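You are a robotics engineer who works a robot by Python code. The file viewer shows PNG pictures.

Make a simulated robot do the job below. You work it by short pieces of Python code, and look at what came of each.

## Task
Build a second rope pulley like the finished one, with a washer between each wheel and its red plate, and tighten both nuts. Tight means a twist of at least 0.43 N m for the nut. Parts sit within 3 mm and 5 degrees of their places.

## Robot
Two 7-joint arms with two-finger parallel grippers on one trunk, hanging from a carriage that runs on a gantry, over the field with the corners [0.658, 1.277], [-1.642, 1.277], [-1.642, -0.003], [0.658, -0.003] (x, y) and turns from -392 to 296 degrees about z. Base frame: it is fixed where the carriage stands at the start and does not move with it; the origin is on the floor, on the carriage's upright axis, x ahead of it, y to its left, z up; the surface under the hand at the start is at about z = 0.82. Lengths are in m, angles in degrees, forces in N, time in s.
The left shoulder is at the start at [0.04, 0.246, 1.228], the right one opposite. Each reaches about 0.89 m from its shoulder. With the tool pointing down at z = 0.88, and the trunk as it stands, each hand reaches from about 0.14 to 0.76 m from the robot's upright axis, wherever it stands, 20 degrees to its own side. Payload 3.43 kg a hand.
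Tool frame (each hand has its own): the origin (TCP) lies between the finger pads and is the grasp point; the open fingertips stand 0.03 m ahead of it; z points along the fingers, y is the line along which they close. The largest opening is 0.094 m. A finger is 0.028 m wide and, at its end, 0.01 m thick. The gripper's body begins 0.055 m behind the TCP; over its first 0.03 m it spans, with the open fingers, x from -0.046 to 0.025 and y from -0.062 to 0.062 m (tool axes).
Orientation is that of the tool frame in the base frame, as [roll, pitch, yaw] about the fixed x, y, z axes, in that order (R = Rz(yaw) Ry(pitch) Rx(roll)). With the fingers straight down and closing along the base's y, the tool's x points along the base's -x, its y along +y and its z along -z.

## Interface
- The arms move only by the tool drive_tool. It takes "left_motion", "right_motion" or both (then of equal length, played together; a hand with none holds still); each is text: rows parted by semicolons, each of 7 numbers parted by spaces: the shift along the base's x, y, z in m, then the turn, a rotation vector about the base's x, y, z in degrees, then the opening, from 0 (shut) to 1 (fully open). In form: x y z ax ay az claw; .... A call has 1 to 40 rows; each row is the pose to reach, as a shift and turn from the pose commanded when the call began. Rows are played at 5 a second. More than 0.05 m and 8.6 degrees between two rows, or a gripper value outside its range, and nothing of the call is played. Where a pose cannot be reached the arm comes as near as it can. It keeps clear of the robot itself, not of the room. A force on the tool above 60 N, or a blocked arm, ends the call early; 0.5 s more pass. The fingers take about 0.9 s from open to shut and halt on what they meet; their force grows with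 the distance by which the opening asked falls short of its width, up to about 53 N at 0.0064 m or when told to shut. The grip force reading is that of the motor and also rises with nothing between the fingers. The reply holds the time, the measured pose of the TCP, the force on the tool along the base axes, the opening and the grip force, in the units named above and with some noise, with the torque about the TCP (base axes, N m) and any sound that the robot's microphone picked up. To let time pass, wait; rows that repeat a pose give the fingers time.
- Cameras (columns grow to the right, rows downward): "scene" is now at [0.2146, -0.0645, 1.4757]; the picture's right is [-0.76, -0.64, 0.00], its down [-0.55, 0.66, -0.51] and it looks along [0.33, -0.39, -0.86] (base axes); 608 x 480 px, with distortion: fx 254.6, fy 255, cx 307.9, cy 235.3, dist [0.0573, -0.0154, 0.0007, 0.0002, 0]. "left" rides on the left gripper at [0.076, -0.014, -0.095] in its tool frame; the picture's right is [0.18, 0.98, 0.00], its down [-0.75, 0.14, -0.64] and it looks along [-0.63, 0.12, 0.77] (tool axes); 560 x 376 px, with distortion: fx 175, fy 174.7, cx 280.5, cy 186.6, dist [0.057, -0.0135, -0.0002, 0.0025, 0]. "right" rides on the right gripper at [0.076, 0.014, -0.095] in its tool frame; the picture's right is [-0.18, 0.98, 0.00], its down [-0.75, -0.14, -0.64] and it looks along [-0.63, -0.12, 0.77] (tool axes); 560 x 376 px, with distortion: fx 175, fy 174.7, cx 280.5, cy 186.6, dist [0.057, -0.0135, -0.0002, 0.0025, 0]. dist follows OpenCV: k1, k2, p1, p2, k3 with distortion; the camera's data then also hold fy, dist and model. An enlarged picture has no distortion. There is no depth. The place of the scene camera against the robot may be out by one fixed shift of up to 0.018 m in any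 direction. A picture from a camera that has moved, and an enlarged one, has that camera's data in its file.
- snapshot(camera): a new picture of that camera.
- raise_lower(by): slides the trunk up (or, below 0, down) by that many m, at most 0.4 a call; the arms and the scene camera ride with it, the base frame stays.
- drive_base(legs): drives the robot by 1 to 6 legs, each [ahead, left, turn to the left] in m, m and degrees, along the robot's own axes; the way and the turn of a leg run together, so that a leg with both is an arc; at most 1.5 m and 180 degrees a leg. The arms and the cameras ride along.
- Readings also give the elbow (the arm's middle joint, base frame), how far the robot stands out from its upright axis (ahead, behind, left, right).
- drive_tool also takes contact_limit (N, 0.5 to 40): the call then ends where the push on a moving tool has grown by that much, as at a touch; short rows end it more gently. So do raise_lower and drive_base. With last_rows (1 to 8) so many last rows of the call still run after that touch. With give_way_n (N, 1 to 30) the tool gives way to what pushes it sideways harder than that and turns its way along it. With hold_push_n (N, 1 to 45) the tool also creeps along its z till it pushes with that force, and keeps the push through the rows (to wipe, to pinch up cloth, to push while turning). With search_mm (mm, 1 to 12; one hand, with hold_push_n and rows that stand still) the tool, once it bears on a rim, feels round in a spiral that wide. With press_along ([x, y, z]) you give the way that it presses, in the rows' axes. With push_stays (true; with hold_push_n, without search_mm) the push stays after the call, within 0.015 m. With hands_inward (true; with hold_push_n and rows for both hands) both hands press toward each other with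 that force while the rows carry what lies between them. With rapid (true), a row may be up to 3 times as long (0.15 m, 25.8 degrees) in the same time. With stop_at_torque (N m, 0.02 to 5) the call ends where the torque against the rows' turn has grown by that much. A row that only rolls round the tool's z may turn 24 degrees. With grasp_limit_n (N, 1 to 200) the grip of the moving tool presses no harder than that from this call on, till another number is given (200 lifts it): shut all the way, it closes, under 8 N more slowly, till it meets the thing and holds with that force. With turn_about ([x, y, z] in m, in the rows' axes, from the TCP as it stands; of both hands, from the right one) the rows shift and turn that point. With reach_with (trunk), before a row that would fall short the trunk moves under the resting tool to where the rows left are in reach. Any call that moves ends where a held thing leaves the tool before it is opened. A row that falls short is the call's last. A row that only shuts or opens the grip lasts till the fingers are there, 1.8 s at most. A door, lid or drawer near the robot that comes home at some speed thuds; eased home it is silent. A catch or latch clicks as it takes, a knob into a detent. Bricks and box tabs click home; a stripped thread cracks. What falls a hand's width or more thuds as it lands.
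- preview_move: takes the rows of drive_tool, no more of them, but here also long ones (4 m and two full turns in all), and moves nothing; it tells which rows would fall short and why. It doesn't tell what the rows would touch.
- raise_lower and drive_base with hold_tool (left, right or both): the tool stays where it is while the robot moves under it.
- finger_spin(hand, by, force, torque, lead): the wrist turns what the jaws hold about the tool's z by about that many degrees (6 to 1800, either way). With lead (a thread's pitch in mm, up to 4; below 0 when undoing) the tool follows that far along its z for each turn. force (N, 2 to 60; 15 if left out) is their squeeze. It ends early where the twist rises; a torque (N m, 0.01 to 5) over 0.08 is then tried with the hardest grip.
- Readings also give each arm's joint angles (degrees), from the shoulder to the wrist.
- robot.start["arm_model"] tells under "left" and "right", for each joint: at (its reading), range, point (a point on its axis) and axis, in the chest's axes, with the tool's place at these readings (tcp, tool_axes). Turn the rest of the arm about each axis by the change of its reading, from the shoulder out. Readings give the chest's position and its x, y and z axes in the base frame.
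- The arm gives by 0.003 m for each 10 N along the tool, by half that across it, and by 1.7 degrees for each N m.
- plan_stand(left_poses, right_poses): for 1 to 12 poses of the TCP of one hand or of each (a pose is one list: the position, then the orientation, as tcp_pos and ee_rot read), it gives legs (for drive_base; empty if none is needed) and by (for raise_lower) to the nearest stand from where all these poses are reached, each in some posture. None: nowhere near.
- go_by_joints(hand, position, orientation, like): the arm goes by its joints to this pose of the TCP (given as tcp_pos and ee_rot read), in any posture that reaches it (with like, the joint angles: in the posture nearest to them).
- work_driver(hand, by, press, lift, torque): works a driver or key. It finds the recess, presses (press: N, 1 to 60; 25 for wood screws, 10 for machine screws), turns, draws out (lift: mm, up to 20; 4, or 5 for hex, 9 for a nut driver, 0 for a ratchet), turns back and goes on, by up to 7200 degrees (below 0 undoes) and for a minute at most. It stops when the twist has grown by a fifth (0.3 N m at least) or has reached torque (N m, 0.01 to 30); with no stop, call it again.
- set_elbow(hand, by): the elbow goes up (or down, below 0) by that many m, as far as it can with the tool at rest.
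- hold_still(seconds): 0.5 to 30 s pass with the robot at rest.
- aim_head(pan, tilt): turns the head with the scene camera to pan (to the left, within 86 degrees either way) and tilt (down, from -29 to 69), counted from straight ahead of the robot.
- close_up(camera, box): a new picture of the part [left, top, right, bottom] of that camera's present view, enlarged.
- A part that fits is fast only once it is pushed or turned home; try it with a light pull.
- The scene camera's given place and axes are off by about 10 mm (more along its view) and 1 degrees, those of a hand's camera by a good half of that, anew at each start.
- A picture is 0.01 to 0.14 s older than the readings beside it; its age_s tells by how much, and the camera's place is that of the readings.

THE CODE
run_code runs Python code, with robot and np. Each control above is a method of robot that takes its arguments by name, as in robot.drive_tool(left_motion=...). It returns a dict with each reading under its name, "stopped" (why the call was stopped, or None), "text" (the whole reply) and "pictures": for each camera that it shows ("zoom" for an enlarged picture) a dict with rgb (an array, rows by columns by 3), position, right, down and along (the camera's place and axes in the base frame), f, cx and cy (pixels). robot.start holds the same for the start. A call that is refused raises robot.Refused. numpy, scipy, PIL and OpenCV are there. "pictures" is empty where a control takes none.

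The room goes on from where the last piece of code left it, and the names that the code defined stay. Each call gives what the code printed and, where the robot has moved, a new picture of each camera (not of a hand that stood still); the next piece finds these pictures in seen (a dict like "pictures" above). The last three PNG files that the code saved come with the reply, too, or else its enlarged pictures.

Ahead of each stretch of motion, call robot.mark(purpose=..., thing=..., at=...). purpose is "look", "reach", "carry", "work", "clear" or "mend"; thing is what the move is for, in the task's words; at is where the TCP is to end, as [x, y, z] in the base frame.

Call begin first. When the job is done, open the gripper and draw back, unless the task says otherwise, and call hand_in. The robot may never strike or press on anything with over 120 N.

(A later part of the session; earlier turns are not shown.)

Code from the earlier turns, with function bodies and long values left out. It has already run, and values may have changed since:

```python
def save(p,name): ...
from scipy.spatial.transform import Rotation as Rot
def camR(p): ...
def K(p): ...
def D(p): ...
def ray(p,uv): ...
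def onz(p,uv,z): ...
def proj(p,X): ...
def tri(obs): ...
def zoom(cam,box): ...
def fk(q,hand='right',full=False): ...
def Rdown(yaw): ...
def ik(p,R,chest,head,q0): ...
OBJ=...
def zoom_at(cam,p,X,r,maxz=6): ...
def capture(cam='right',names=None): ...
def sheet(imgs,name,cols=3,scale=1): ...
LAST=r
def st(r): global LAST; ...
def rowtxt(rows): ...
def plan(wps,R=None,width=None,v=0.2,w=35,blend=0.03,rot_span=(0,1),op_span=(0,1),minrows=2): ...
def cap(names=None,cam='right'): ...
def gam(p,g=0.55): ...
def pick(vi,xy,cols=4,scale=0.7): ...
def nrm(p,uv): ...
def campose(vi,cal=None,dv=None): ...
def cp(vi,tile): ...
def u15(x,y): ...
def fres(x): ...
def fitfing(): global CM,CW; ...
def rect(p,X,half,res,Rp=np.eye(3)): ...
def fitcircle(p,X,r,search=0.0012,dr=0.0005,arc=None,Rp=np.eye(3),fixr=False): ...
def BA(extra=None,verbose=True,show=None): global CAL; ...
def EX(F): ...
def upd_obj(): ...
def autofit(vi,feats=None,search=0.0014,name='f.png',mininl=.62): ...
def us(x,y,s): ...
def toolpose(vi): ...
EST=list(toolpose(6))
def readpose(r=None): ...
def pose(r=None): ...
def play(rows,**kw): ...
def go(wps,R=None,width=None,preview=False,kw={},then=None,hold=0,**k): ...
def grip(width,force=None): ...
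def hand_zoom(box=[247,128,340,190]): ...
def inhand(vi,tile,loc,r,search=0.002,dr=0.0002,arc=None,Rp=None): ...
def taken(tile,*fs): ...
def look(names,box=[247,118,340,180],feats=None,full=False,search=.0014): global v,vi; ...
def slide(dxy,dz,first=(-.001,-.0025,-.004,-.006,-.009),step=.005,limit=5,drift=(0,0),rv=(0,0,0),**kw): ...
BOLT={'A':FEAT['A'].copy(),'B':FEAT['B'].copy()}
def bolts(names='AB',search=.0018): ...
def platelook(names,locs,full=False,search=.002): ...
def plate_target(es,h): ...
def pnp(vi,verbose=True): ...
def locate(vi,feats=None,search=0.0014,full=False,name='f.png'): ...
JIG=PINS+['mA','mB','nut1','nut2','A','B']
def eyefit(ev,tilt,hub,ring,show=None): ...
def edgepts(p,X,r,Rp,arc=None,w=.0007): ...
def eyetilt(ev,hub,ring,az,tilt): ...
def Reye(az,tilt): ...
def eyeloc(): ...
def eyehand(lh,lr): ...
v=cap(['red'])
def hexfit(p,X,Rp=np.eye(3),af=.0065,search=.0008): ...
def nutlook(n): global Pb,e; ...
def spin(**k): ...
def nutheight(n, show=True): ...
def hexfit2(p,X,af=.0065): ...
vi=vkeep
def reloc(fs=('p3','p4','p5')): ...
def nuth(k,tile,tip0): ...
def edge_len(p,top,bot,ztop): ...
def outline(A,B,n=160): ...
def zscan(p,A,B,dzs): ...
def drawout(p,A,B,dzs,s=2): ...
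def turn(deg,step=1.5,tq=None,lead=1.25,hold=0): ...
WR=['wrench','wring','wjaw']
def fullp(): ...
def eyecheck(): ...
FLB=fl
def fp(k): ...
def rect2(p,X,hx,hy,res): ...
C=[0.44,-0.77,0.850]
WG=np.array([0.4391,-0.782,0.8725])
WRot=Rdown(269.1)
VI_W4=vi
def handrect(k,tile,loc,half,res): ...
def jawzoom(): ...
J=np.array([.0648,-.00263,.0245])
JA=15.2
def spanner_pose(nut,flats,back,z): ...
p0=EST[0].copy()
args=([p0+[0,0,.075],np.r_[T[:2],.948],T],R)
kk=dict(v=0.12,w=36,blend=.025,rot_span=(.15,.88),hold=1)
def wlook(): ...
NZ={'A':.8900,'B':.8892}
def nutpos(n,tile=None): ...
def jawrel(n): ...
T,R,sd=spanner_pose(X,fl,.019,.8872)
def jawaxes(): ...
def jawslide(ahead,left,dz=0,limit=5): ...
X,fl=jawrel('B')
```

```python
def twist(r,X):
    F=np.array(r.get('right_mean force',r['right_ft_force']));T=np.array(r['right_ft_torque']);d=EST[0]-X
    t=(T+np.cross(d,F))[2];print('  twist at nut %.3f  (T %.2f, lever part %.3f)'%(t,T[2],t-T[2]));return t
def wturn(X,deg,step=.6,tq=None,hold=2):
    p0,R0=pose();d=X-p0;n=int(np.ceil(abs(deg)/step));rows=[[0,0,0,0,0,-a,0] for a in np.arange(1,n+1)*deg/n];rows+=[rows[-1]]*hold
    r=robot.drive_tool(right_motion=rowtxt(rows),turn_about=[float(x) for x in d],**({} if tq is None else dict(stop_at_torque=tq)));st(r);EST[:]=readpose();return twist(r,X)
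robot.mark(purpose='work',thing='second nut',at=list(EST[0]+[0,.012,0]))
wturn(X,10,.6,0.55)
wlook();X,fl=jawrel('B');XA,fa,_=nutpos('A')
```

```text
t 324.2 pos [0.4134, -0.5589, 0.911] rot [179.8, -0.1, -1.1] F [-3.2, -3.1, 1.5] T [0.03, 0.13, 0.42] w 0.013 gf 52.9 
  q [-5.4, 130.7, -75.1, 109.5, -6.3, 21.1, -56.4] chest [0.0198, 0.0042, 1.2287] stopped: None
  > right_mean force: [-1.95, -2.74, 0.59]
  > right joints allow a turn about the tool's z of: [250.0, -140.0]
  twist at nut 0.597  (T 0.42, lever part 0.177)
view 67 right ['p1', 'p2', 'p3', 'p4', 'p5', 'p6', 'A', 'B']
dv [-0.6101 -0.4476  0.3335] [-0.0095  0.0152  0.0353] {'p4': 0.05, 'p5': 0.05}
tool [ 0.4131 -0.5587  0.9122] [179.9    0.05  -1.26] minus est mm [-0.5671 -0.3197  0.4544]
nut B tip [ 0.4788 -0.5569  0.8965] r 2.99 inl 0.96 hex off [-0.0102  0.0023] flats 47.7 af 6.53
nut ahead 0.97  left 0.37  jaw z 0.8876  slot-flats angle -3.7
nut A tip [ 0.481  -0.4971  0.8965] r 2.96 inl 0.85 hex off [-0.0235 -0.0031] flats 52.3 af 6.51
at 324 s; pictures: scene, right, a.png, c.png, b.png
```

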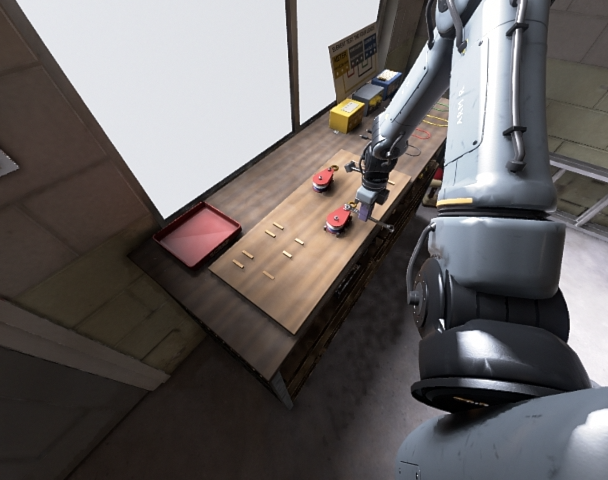

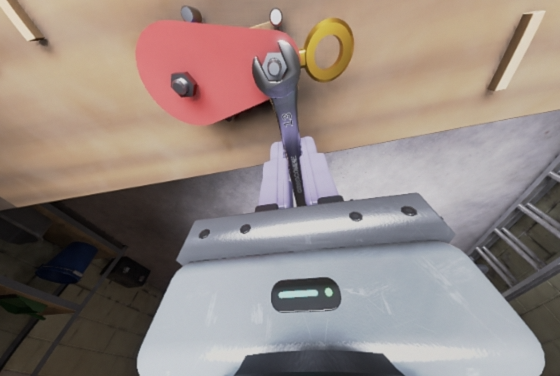

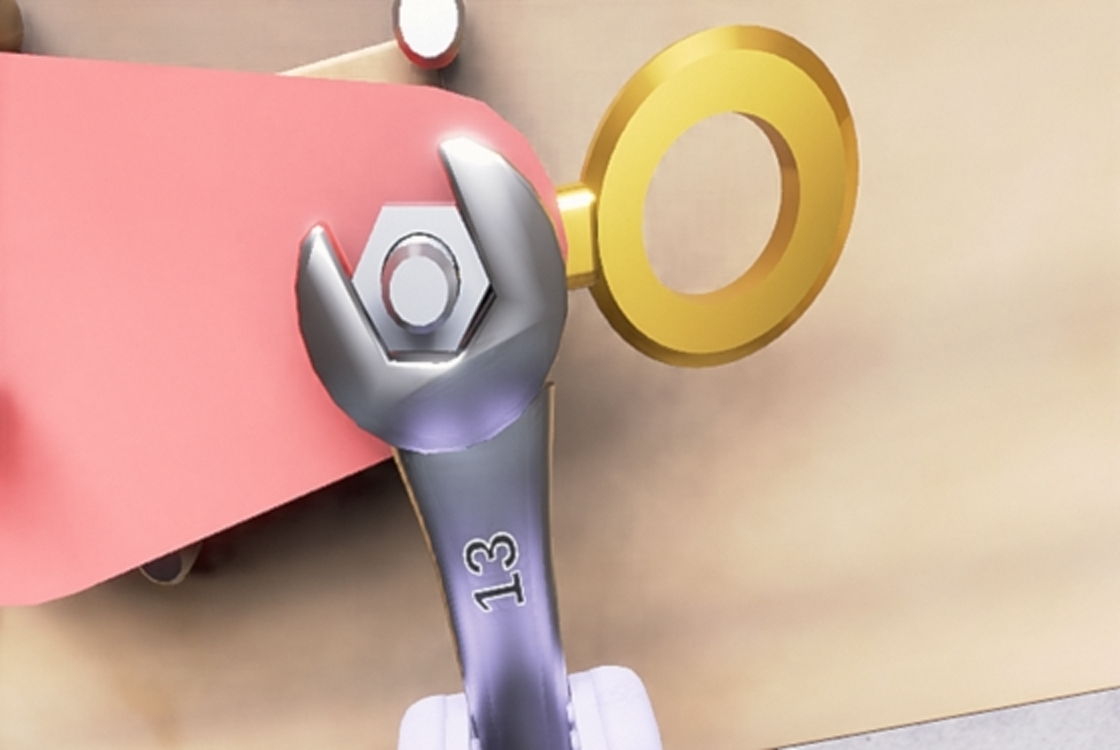

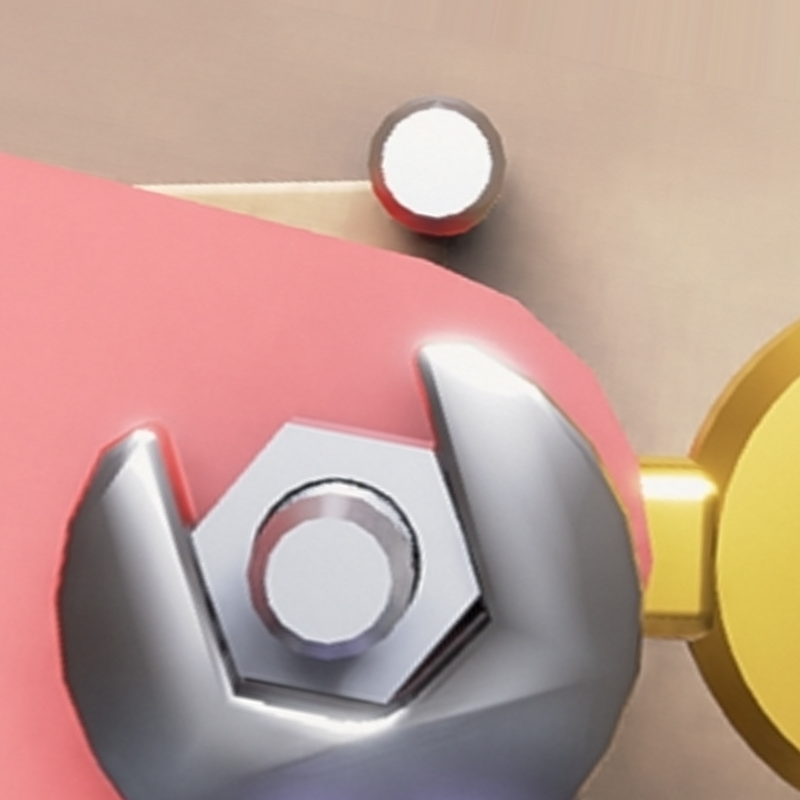

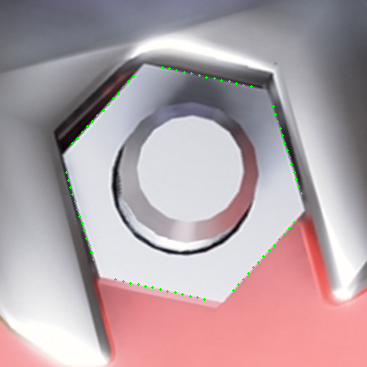

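```python
p0,R0=pose();Rz=Rot.from_euler('z',4.0,degrees=True).as_matrix()
robot.mark(purpose='clear',thing='second nut',at=list(X+Rz@(p0-X)-jawaxes()[0]*.028))
wturn(X,-4.0,1.4,hold=0)
u,l=jawaxes()
play([np.r_[-u*d,0,0,0,0] for d in (.002,.006,.011,.016,.020)],contact_limit=6)
assert not LAST['stopped']
T,R,sd=spanner_pose(XA,fa,.020,.8878);T2=spanner_pose(XA,fa,.031,.8885)[0]
robot.mark(purpose='carry',thing='spanner',at=list(spanner_pose(XA,fa,0,.8878)[0]))
go([EST[0]-u*.011+[0,0,.001],T2,T],R,v=0.06,blend=.007,rot_span=(.15,.85),hold=1)
wlook();XB,fb,_=nutpos('B');X,fl=jawrel('A')
```

```text
t 325.1 pos [0.4133, -0.5617, 0.911] rot [179.8, 0.1, 1.7] F [-0.5, -1.8, -1.3] T [0.02, -0.01, -0.07] w 0.0129 gf 52.7 
  q [-6.1, 130.6, -75.0, 108.8, -5.8, 21.5, -59.1] chest [0.02, 0.0045, 1.2286] stopped: None
  > right joints allow a turn about the tool's z of: [250.0, -130.0]
  twist at nut 0.043  (T -0.07, lever part 0.113)
t 326.6 pos [0.3947, -0.5678, 0.9116] rot [179.9, 0.1, 2.0] F [-0.4, 0.5, -0.7] T [-0.03, -0.01, -0.03] w 0.0129 gf 53.0 
  q [-5.1, 131.0, -78.8, 110.0, -3.7, 20.9, -60.8] chest [0.02, 0.0047, 1.2287] stopped: None
  > right joints allow a turn about the tool's z of: [250.0, -130.0]
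  est [ 0.3956 -0.5672  0.9118] readpose [ 0.3952 -0.567   0.9116]
t 328.5 pos [0.3978, -0.516, 0.9114] rot [179.9, 0.0, 7.3] F [-0.1, -0.7, -0.3] T [0.02, -0.01, 0.01] w 0.0129 gf 53.1 
  q [-6.4, 133.9, -73.4, 118.3, -5.9, 15.3, -62.2] chest [0.02, 0.0046, 1.2286] stopped: None
  > right joints allow a turn about the tool's z of: [250.0, -120.0]
  est [ 0.3985 -0.5153  0.9123] readpose [ 0.3983 -0.5151  0.9118]
view 68 right ['p1', 'p2', 'p6', 'A', 'B']
dv [0.0644 0.4566 0.0879] [ 0.0125 -0.0014 -0.002 ] {'p2': 0.01}
tool [ 0.3977 -0.5148  0.912 ] [179.85  -0.03   7.15] minus est mm [-0.8029  0.4156 -0.2838]
nut B tip [ 0.4792 -0.5569  0.8965] r 2.98 inl 0.97 hex off [-0.0091  0.0005] flats 48.9 af 6.53
nut A tip [ 0.4807 -0.497   0.8965] r 3.00 inl 1.00 hex off [ 0.0026 -0.0281] flats 53.0 af 6.55
nut ahead 20.36  left -0.56  jaw z 0.8875  slot-flats angle -0.7
at 329 s; pictures: scene, right, a.png, c.png, b.png
```

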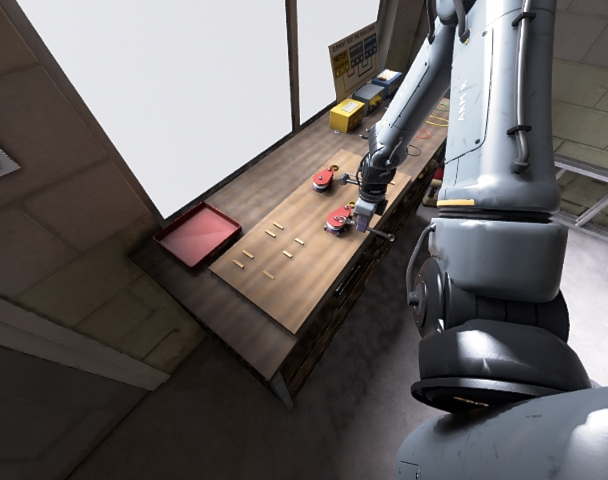

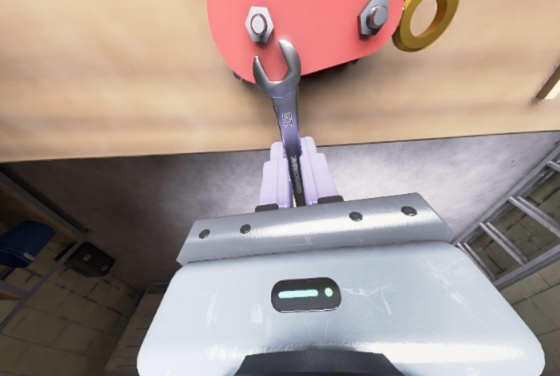

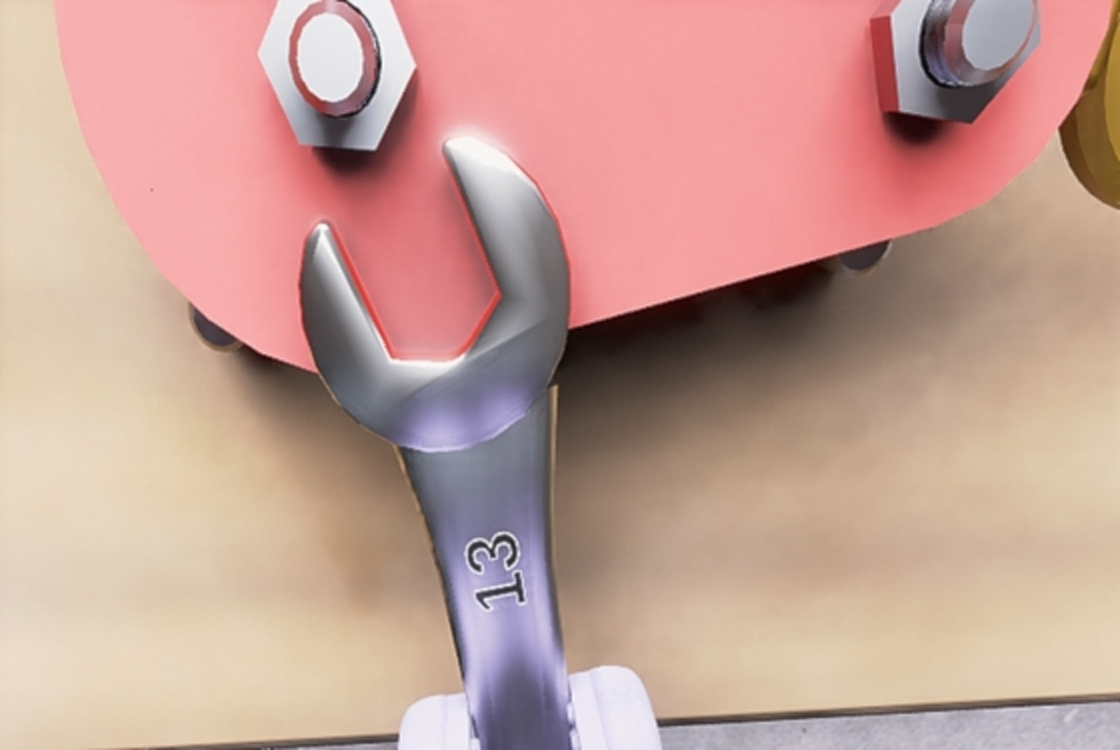

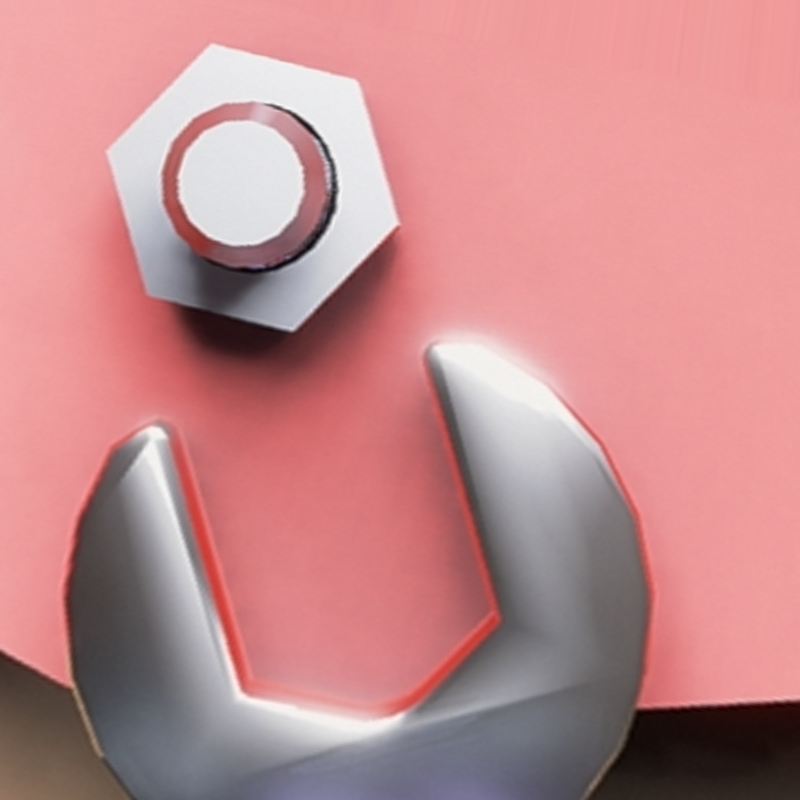

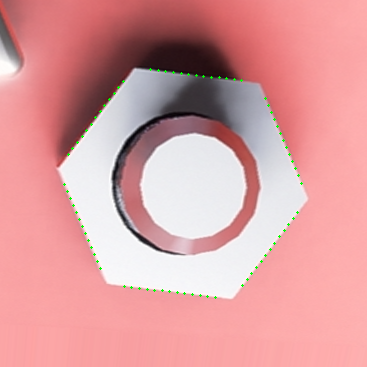

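```python
jawslide(.0198,-.0005,.0003)
wlook();X,fl=jawrel('A')
```

```text
t 330.9 pos [0.4148, -0.5089, 0.9121] rot [179.9, -0.1, 7.2] F [-0.7, 0.1, -0.9] T [0.03, -0.03, 0.08] w 0.0129 gf 52.7 
  q [-7.2, 133.5, -69.8, 117.0, -7.9, 16.2, -60.6] chest [0.0199, 0.0048, 1.2286] stopped: None
  > right joints allow a turn about the tool's z of: [250.0, -120.0]
  est [ 0.4162 -0.5078  0.9123] readpose [ 0.4161 -0.5088  0.9128]
view 69 right ['p1', 'p2', 'p3', 'p5', 'p6', 'A', 'B']
dv [-0.1597  1.6301 -0.599 ] [ 0.0487  0.0046 -0.0003] {'p5': 0.02}
tool [ 0.4156 -0.5084  0.9128] [179.92   0.11   7.3 ] minus est mm [-0.5724 -0.6075  0.4997]
nut A tip [ 0.4808 -0.4969  0.8965] r 2.99 inl 0.96 hex off [ 0.0001 -0.0589] flats 53.1 af 6.52
nut ahead 1.41  left 0.15  jaw z 0.8882  slot-flats angle -0.6
at 331 s; pictures: scene, right, a.png, c.png, b.png
```

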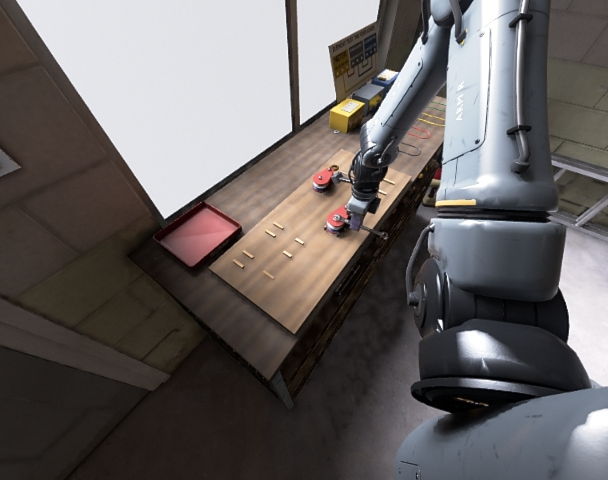

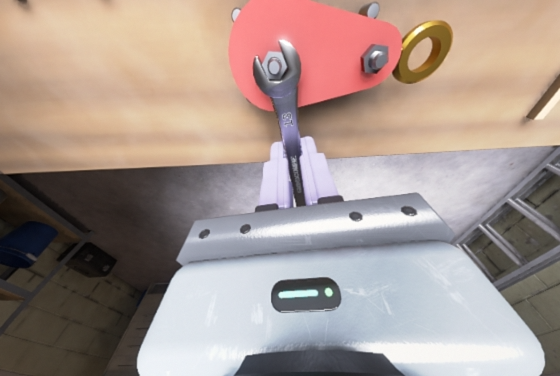

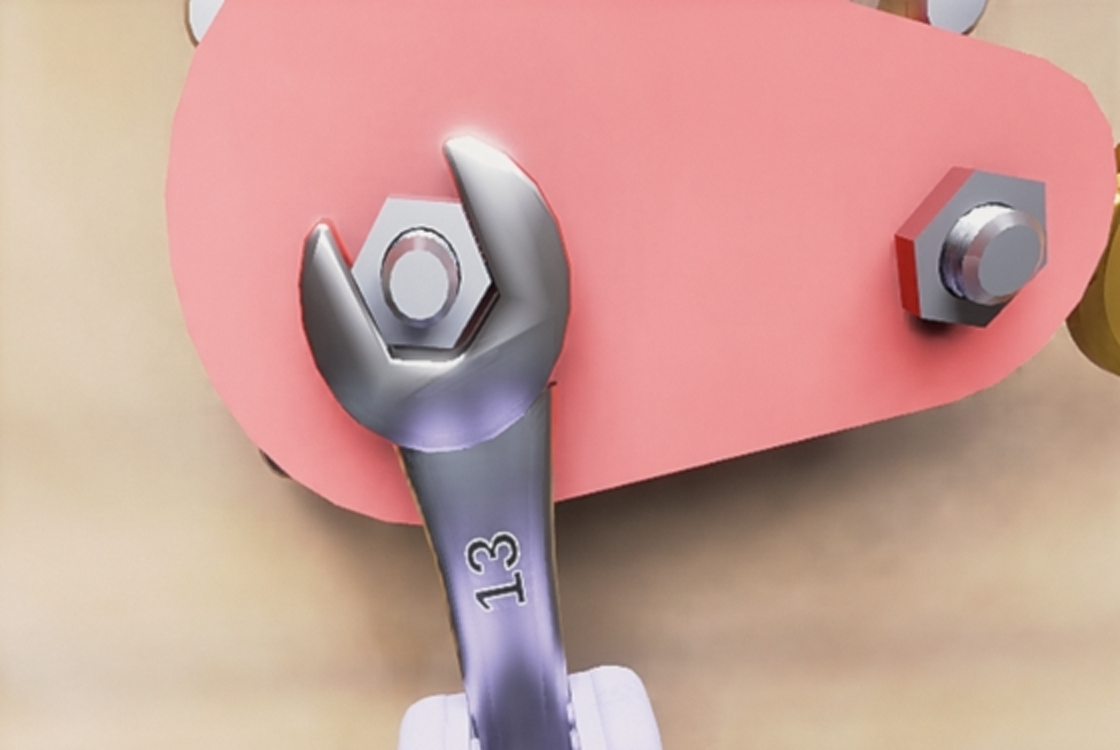

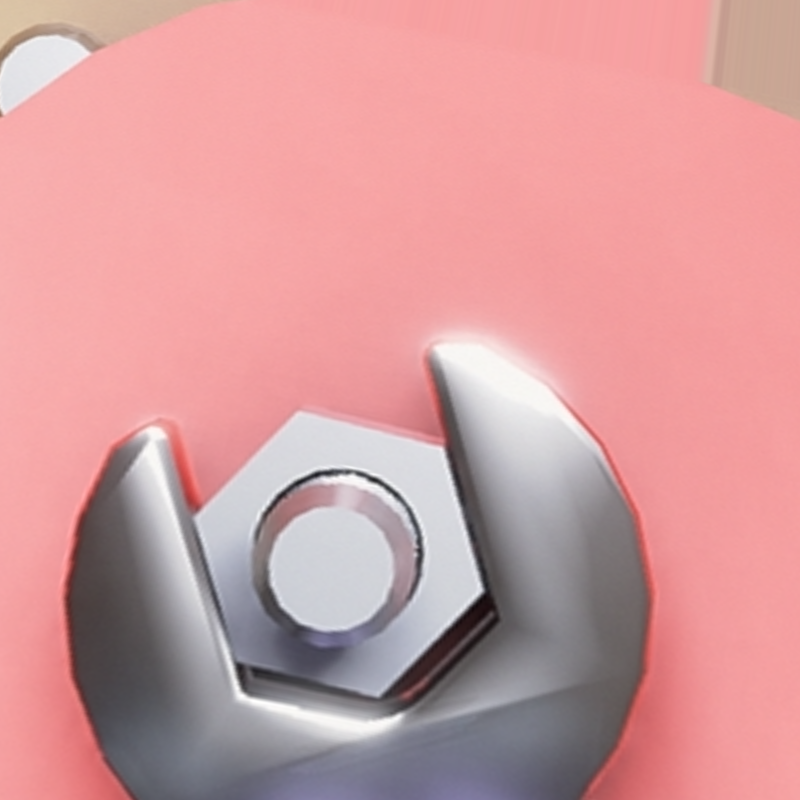

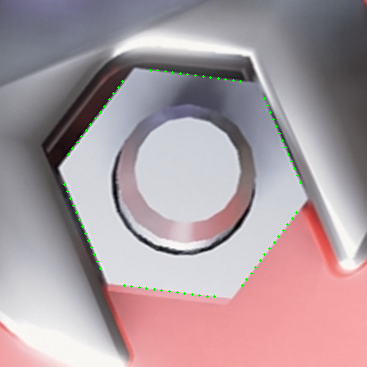

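```python
robot.mark(purpose='work',thing='first nut',at=list(EST[0]+[0,.011,0]))
wturn(X,9.6,.6,0.65)
wlook();XB,fb,_=nutpos('B');X,fl=jawrel('A')
```

```text
t 335.8 pos [0.4144, -0.4982, 0.9133] rot [179.8, 0.2, -1.4] F [-1.1, -2.8, -0.1] T [0.01, -0.03, 0.44] w 0.0129 gf 53.0 
  q [-6.7, 133.7, -68.6, 118.6, -9.4, 15.2, -51.2] chest [0.0199, 0.0044, 1.2288] stopped: None
  > right_mean force: [-1.22, -2.68, -0.38]
  > right joints allow a turn about the tool's z of: [240.0, -130.0]
  twist at nut 0.614  (T 0.44, lever part 0.174)
view 70 right ['p1', 'p2', 'p3', 'p6', 'A', 'B']
dv [-0.3475  0.9226  0.153 ] [0.025  0.0089 0.0029] {'p3': 0.01}
tool [ 0.4152 -0.4985  0.9128] [179.79   0.28  -1.48] minus est mm [-0.2107 -0.4734 -0.4791]
nut B tip [ 0.4789 -0.5569  0.8965] r 2.97 inl 0.99 hex off [-0.0308 -0.0136] flats 48.2 af 6.51
nut A tip [ 0.481  -0.4971  0.8965] r 2.99 inl 0.94 hex off [-0.0076 -0.0193] flats 47.7 af 6.53
nut ahead 1.20  left 0.25  jaw z 0.8879  slot-flats angle -4.0
at 336 s; pictures: scene, right, a.png, c.png, b.png
```

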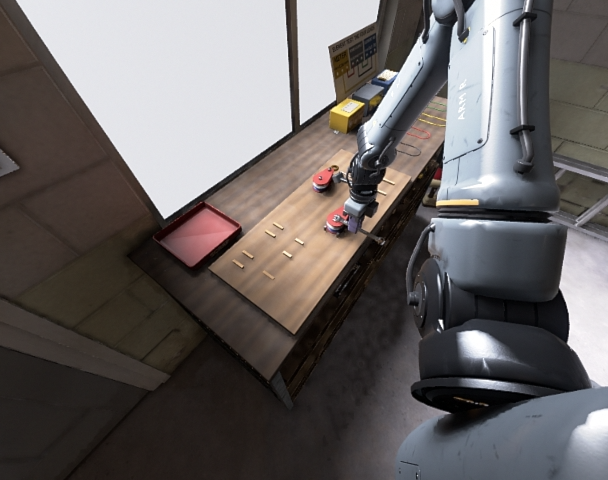

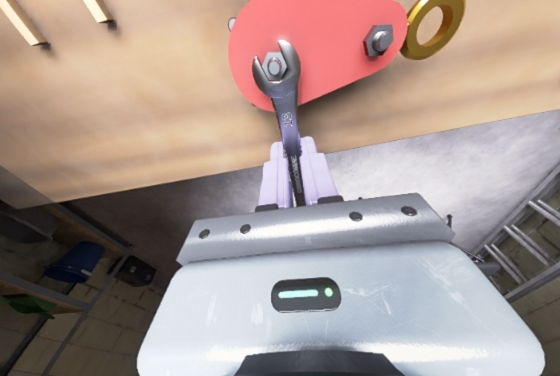

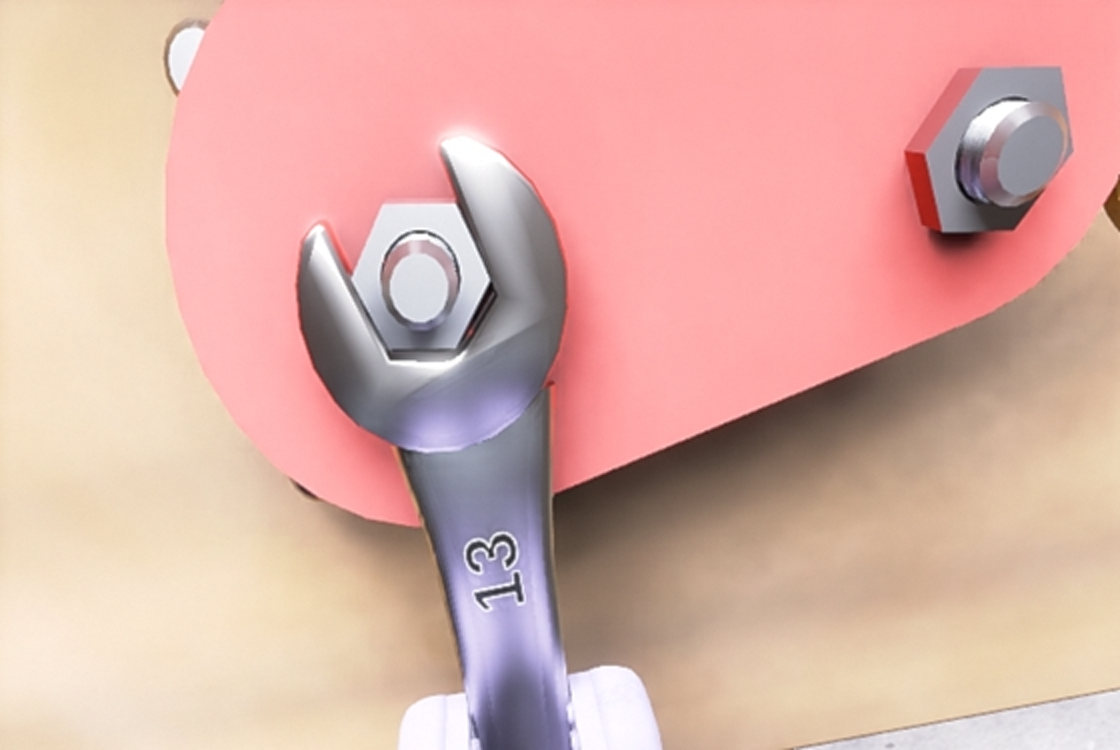

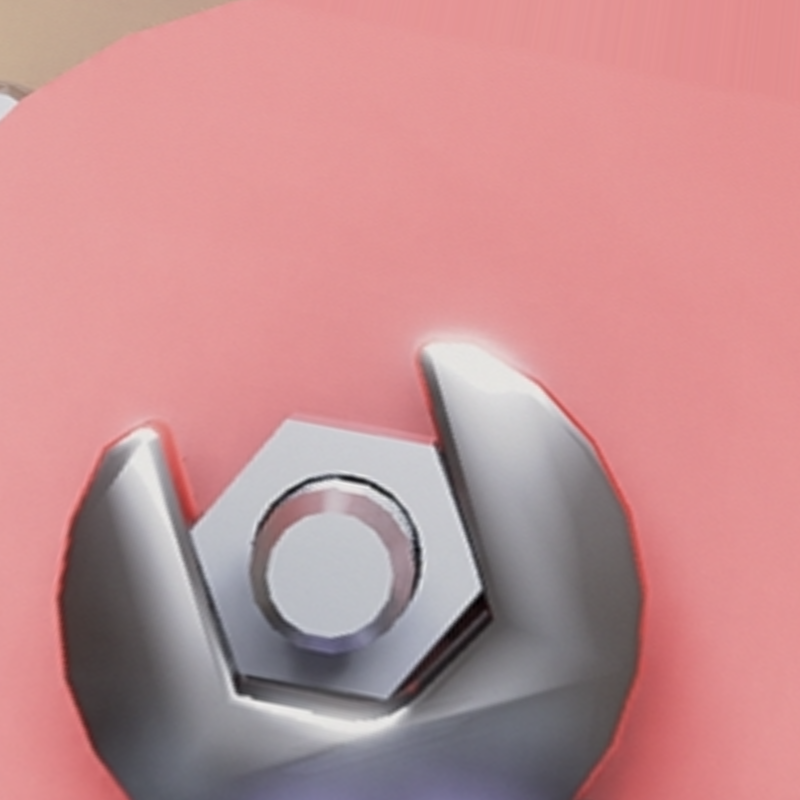

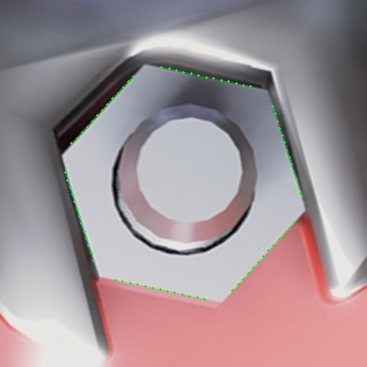

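```python
p0,R0=pose();Rz=Rot.from_euler('z',4.2,degrees=True).as_matrix()
robot.mark(purpose='clear',thing='first nut',at=list(X+Rz@(p0-X)-jawaxes()[0]*.02))
wturn(X,-4.2,1.4,hold=0)
u,l=jawaxes()
play([np.r_[-u*d,0,0,0,0] for d in (.002,.006,.011,.016,.021)],contact_limit=6)
assert not LAST['stopped']
wlook();XB,fb,_=nutpos('B');XA,fa,_=nutpos('A')
robot.mark(purpose='carry',thing='spanner',at=list(WG))
p0=EST[0].copy()
args=([p0-u*.004+[0,0,.036],np.r_[WG[:2],.945],WG+[0,0,.008]],WRot);kk=dict(v=0.14,w=38,blend=.018,rot_span=(.1,.82))
go(*args,**kk)
assert not LAST['stopped']
go([WG-[0,0,.0015]],WRot,v=0.012,kw=dict(contact_limit=3))
look(WR,[200,25,400,159])
sheet([rect2(p,C,.03,.11,.0002) for p in (cp(VI_W4,'hand'),cp(vi,'hand'))],'b.png',1)
```

```text
t 337.1 pos [0.4148, -0.5027, 0.9117] rot [180.0, 0.2, 1.7] F [-0.7, 0.7, -0.2] T [-0.02, 0.03, 0.0] w 0.0129 gf 52.9 
  q [-7.2, 133.7, -68.9, 117.9, -8.8, 15.8, -54.5] chest [0.0199, 0.0046, 1.2288] stopped: None
  > right joints allow a turn about the tool's z of: [240.0, -130.0]
  twist at nut -0.049  (T 0.00, lever part -0.049)
t 338.5 pos [0.3957, -0.5085, 0.9117] rot [180.0, 0.1, 1.7] F [-0.2, -0.4, -0.5] T [-0.02, 0.02, -0.02] w 0.0129 gf 52.8 
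  q [-6.0, 134.2, -73.0, 119.4, -6.6, 14.7, -56.6] chest [0.0199, 0.0046, 1.2288] stopped: None
  > right joints allow a turn about the tool's z of: [240.0, -130.0]
  est [ 0.3956 -0.5084  0.9127] readpose [ 0.3964 -0.5083  0.9123]
view 71 right ['p1', 'p2', 'p6', 'A']
tool [ 0.3966 -0.5088  0.9114] [179.94   0.26   1.71] minus est mm [ 0.9692 -0.3428 -1.3124]
Traceback (most recent call last):
  File "code84", line 8, in <module>
    wlook();XB,fb,_=nutpos('B');XA,fa,_=nutpos('A')
                    ~~~~~~^^^^^
  File "code78", line 4, in nutpos
    p=cp(vi,tile or n);eb=fitcircle(p,np.r_[BOLT[n][:2],.8965],.003,.003,.0001);X=np.r_[eb['C'][:2],NZ[n]];x,vv=hexfit(p,X)
  File "code15", line 23, in cp
    p=dict(VIEWS[vi]['z'][tile] if isinstance(tile,str) else tile);o,R=campose(vi);p['position']=o;p['right'],p['down'],p['along']=R.T;return p
           ~~~~~~~~~~~~~~^^^^^^
KeyError: 'B'
at 339 s; pictures: scene, right, f.png, a.png, c.png
```

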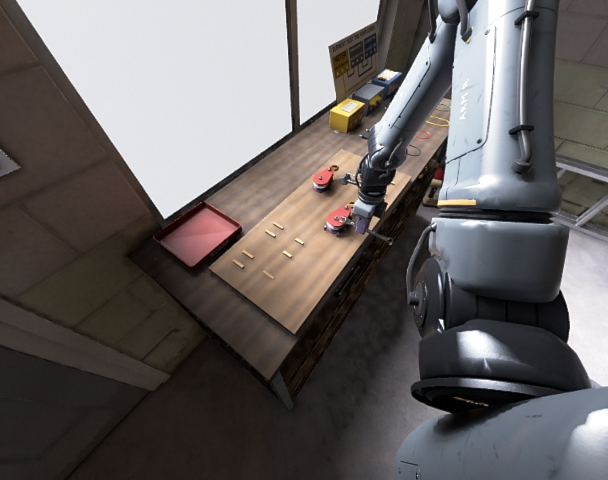

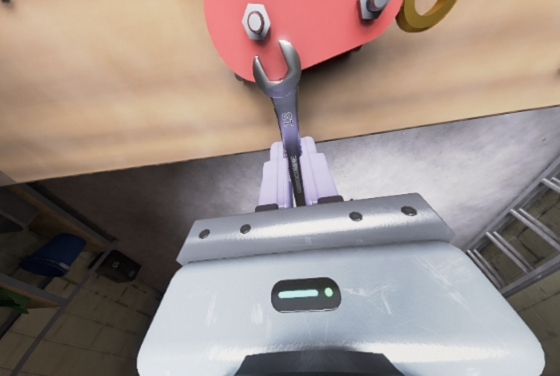

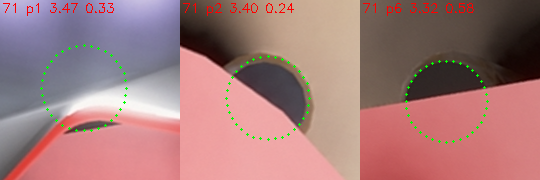

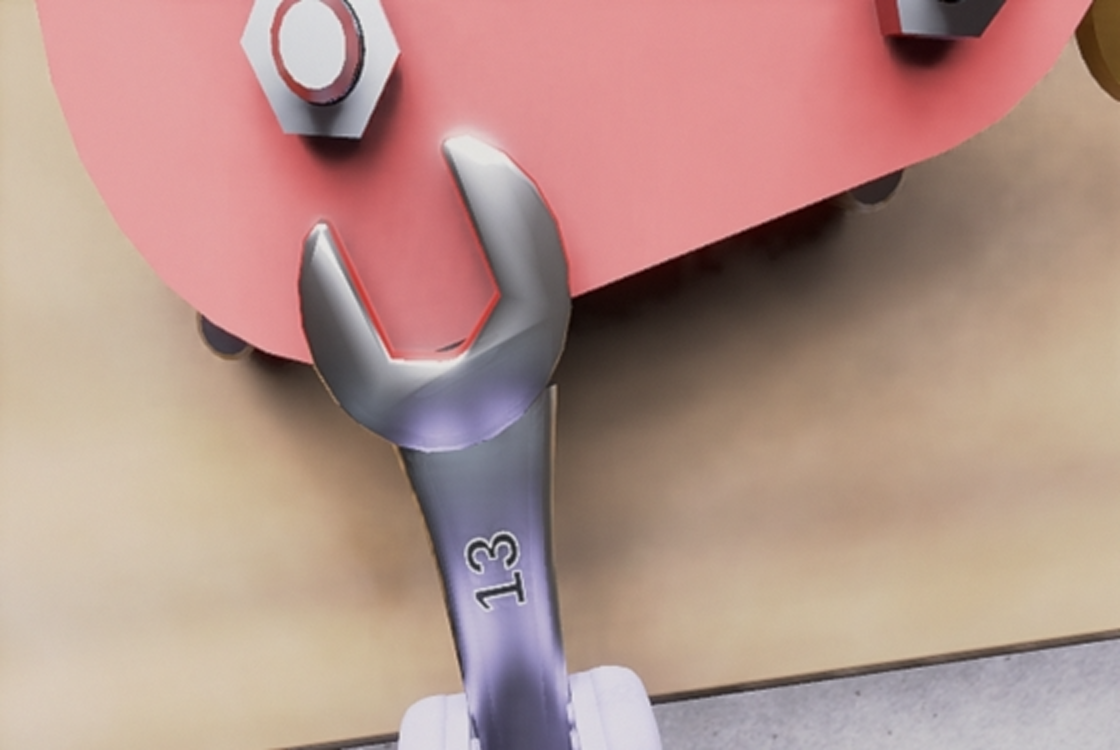

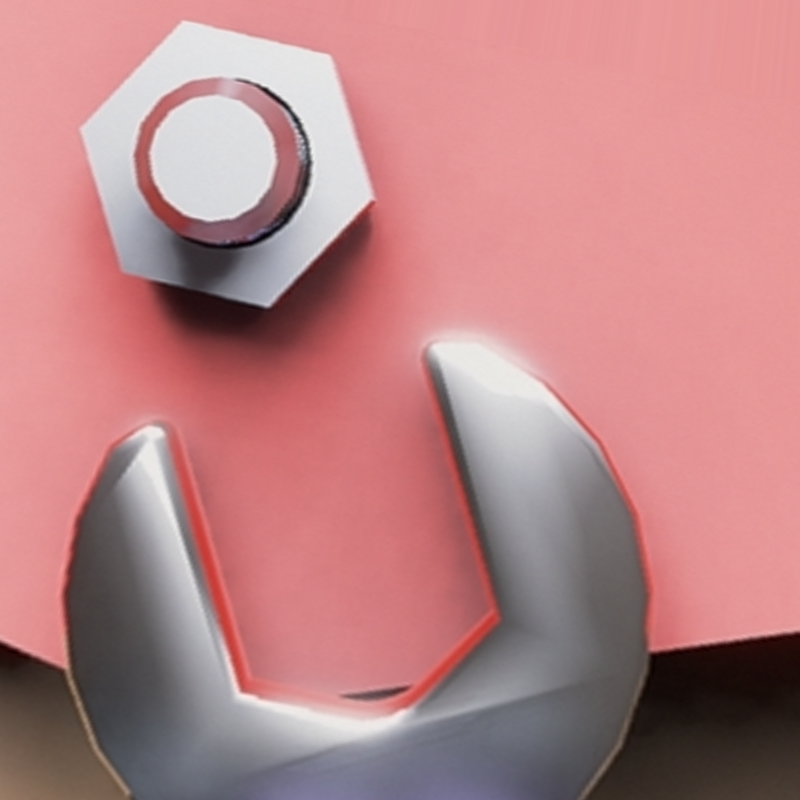

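```python
XA,fa,_=nutpos('A');EST[0]=(EST[0]+readpose()[0])/2
robot.mark(purpose='carry',thing='spanner',at=list(WG))
p0=EST[0].copy()
args=([p0-u*.004+[0,0,.036],np.r_[WG[:2],.945],WG+[0,0,.008]],WRot);kk=dict(v=0.14,w=38,blend=.018,rot_span=(.1,.82))
go(*args,**kk)
assert not LAST['stopped']
go([WG-[0,0,.0015]],WRot,v=0.012,kw=dict(contact_limit=3))
look(WR,[200,25,400,159])
sheet([rect2(p,C,.03,.11,.0002) for p in (cp(VI_W4,'hand'),cp(vi,'hand'))],'b.png',1)
```

```text
nut A tip [ 0.482  -0.4976  0.8965] r 2.98 inl 1.00 hex off [-0.0111 -0.0254] flats 48.2 af 6.50
t 343.6 pos [0.4367, -0.7832, 0.8811] rot [-179.8, -0.2, -90.5] F [0.1, -0.1, -0.2] T [0.02, 0.01, 0.03] w 0.0129 gf 53.1 
  q [14.0, 100.5, -90.9, 47.0, -21.4, 51.3, 8.3] chest [0.02, 0.0046, 1.2289] stopped: None
  > right joints allow a turn about the tool's z of: [190.0, -240.0]
  est [ 0.4391 -0.782   0.8805] readpose [ 0.4378 -0.7824  0.8813]
t 345.0 pos [0.4376, -0.7821, 0.8726] rot [-179.8, -0.2, -90.5] F [-0.1, 0.0, -0.1] T [-0.03, -0.03, 0.0] w 0.0129 gf 52.7 
  q [14.7, 99.5, -91.9, 46.4, -20.7, 50.9, 8.9] chest [0.02, 0.0047, 1.2289] stopped: None
  > right joints allow a turn about the tool's z of: [190.0, -240.0]
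  est [ 0.4391 -0.782   0.871 ] readpose [ 0.4383 -0.7816  0.8729]
view 72 right ['wrench', 'wring', 'wjaw']
tool [ 0.4381 -0.7819  0.8729] [-179.95   -0.12  -90.56] minus est mm [-0.975   0.0597  1.8537]
at 345 s; pictures: scene, right, a.png, b.png
```

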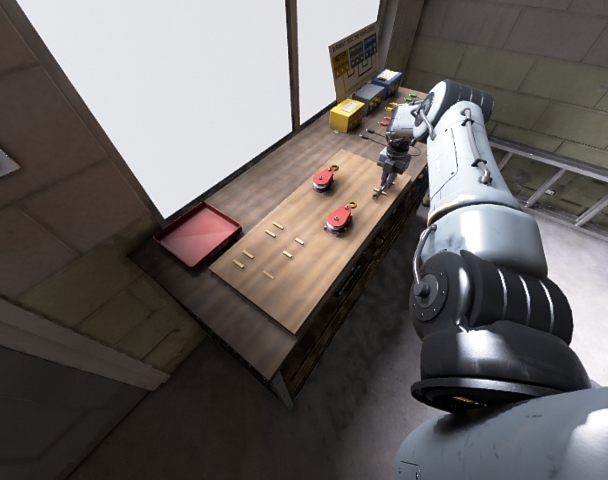

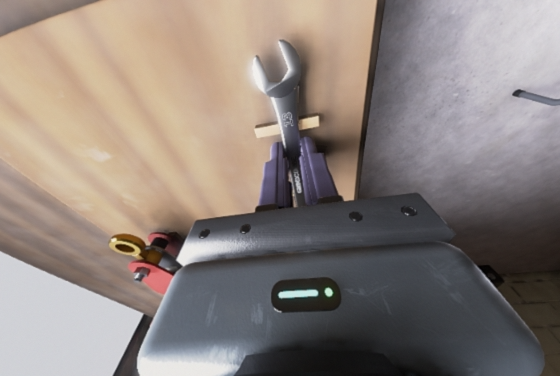

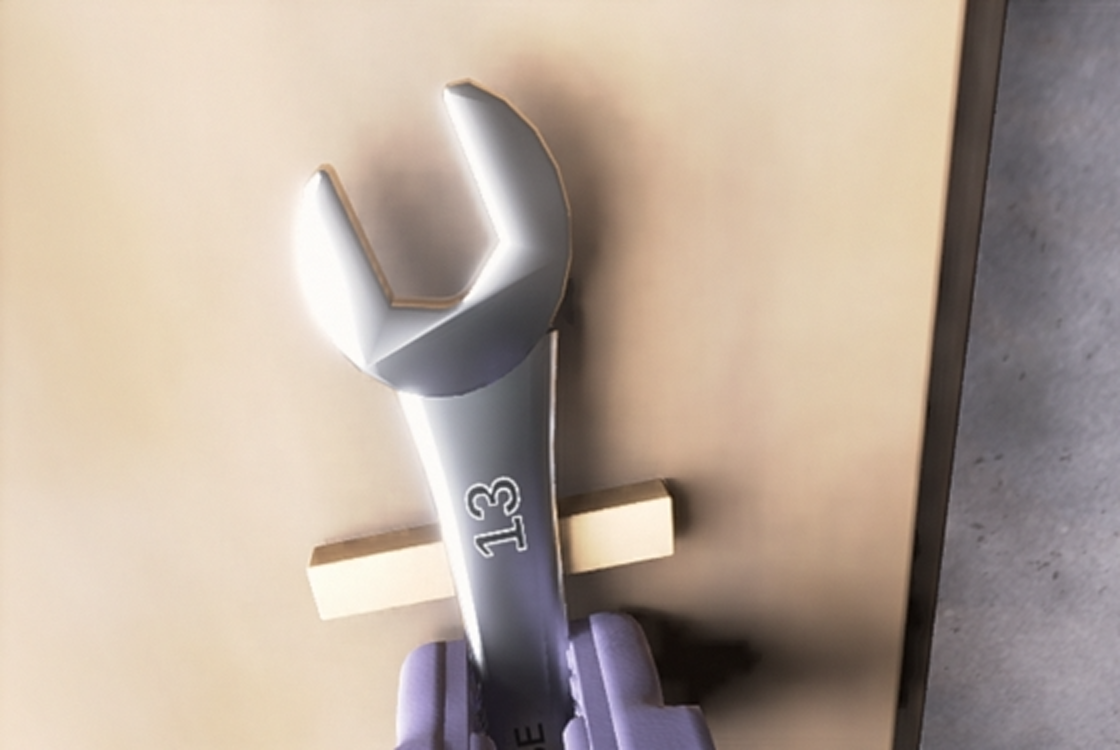

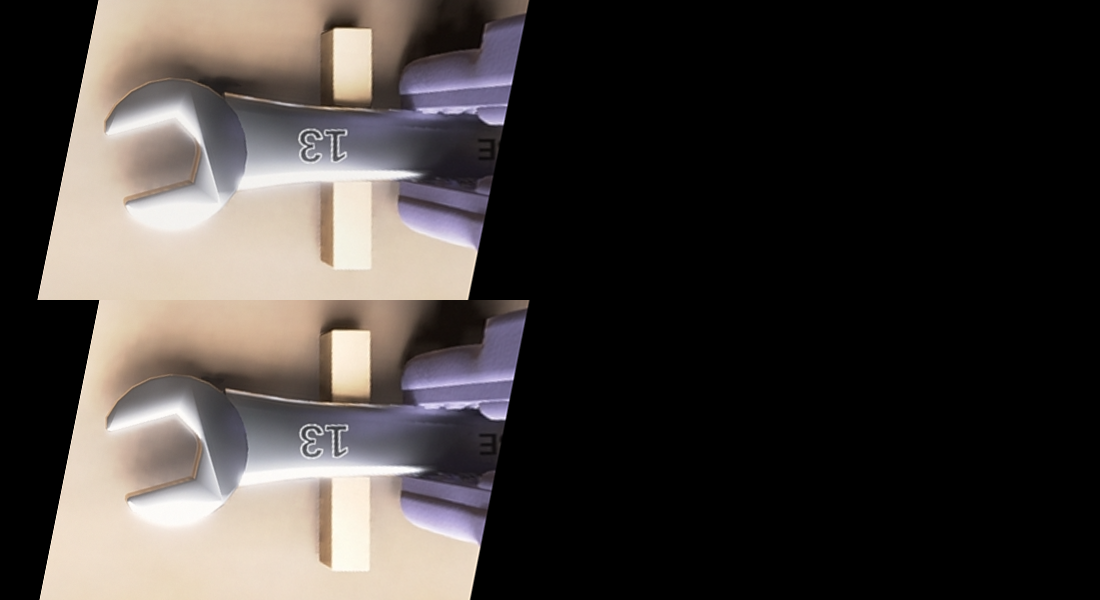

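```python
T=np.array([0.40,-0.62,1.02])
robot.mark(purpose='clear',thing='spanner',at=list(T))
grip(0.028)
go([EST[0]+[0,0,.08],T],Rdown(215),0.094,v=0.18,w=40,rot_span=(.15,1),op_span=(.2,.6),blend=.04,hold=1)
OBJ['new']=([0.479,-0.54,0.87],.075)
look(JIG+WR+['new','model'],[180,60,420,221])
ps=robot.snapshot(camera='scene')['pictures']['scene']
z=zoom_at('scene',ps,[0.53,-0.59,0.87],.11);z2=zoom_at('scene',ps,[0.46,-0.54,0.87],.03)
sheet([z,z2],'b.png',2,1.4)
sheet([v['z'][k] for k in ('new','wrench') if k in v['z']],'c.png',2,1.4)
```

```text
t 346.0 pos [0.4384, -0.7827, 0.8705] rot [-179.8, -0.2, -90.5] F [0.6, 0.9, 0.5] T [-0.01, 0.01, 0.01] w 0.0278 gf 0.1 
  q [14.7, 99.3, -92.0, 46.3, -20.6, 50.9, 8.9] chest [0.02, 0.0046, 1.2288] stopped: None
  > right_mean force: [-0.1, 0.56, 1.3]
  > right joints allow a turn about the tool's z of: [190.0, -240.0]
  est [ 0.4381 -0.7819  0.8729] readpose [ 0.4385 -0.7817  0.871 ]
t 348.9 pos [0.3998, -0.6207, 1.0188] rot [-179.9, -0.3, -145.0] F [0.1, -0.2, 0.5] T [-0.03, -0.01, -0.02] w 0.0943 gf 0.1 
  q [32.1, 135.4, -77.1, 100.5, -49.6, 30.3, 61.4] chest [0.0199, 0.0046, 1.2285] stopped: None
  > right joints allow a turn about the tool's z of: [120.0, -280.0]
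  est [ 0.4  -0.62  1.02] readpose [ 0.3998 -0.6198  1.0186]
view 73 right ['p1', 'p2', 'p3', 'p4', 'p5', 'p6', 'mA', 'mB', 'A', 'B', 'wrench', 'wring', 'wjaw', 'new', 'model']
dv [ 0.2976 -0.5667 -0.5446] [-0.0287 -0.0037 -0.0392] {'p1': 0.1, 'p2': 0.05, 'p6': 0.06}
tool [ 0.3989 -0.6197  1.0185] [-179.87   -0.44 -144.98] minus est mm [-1.0921  0.2926 -1.493 ]
at 349 s; pictures: scene, right, a.png, b.png, c.png
```

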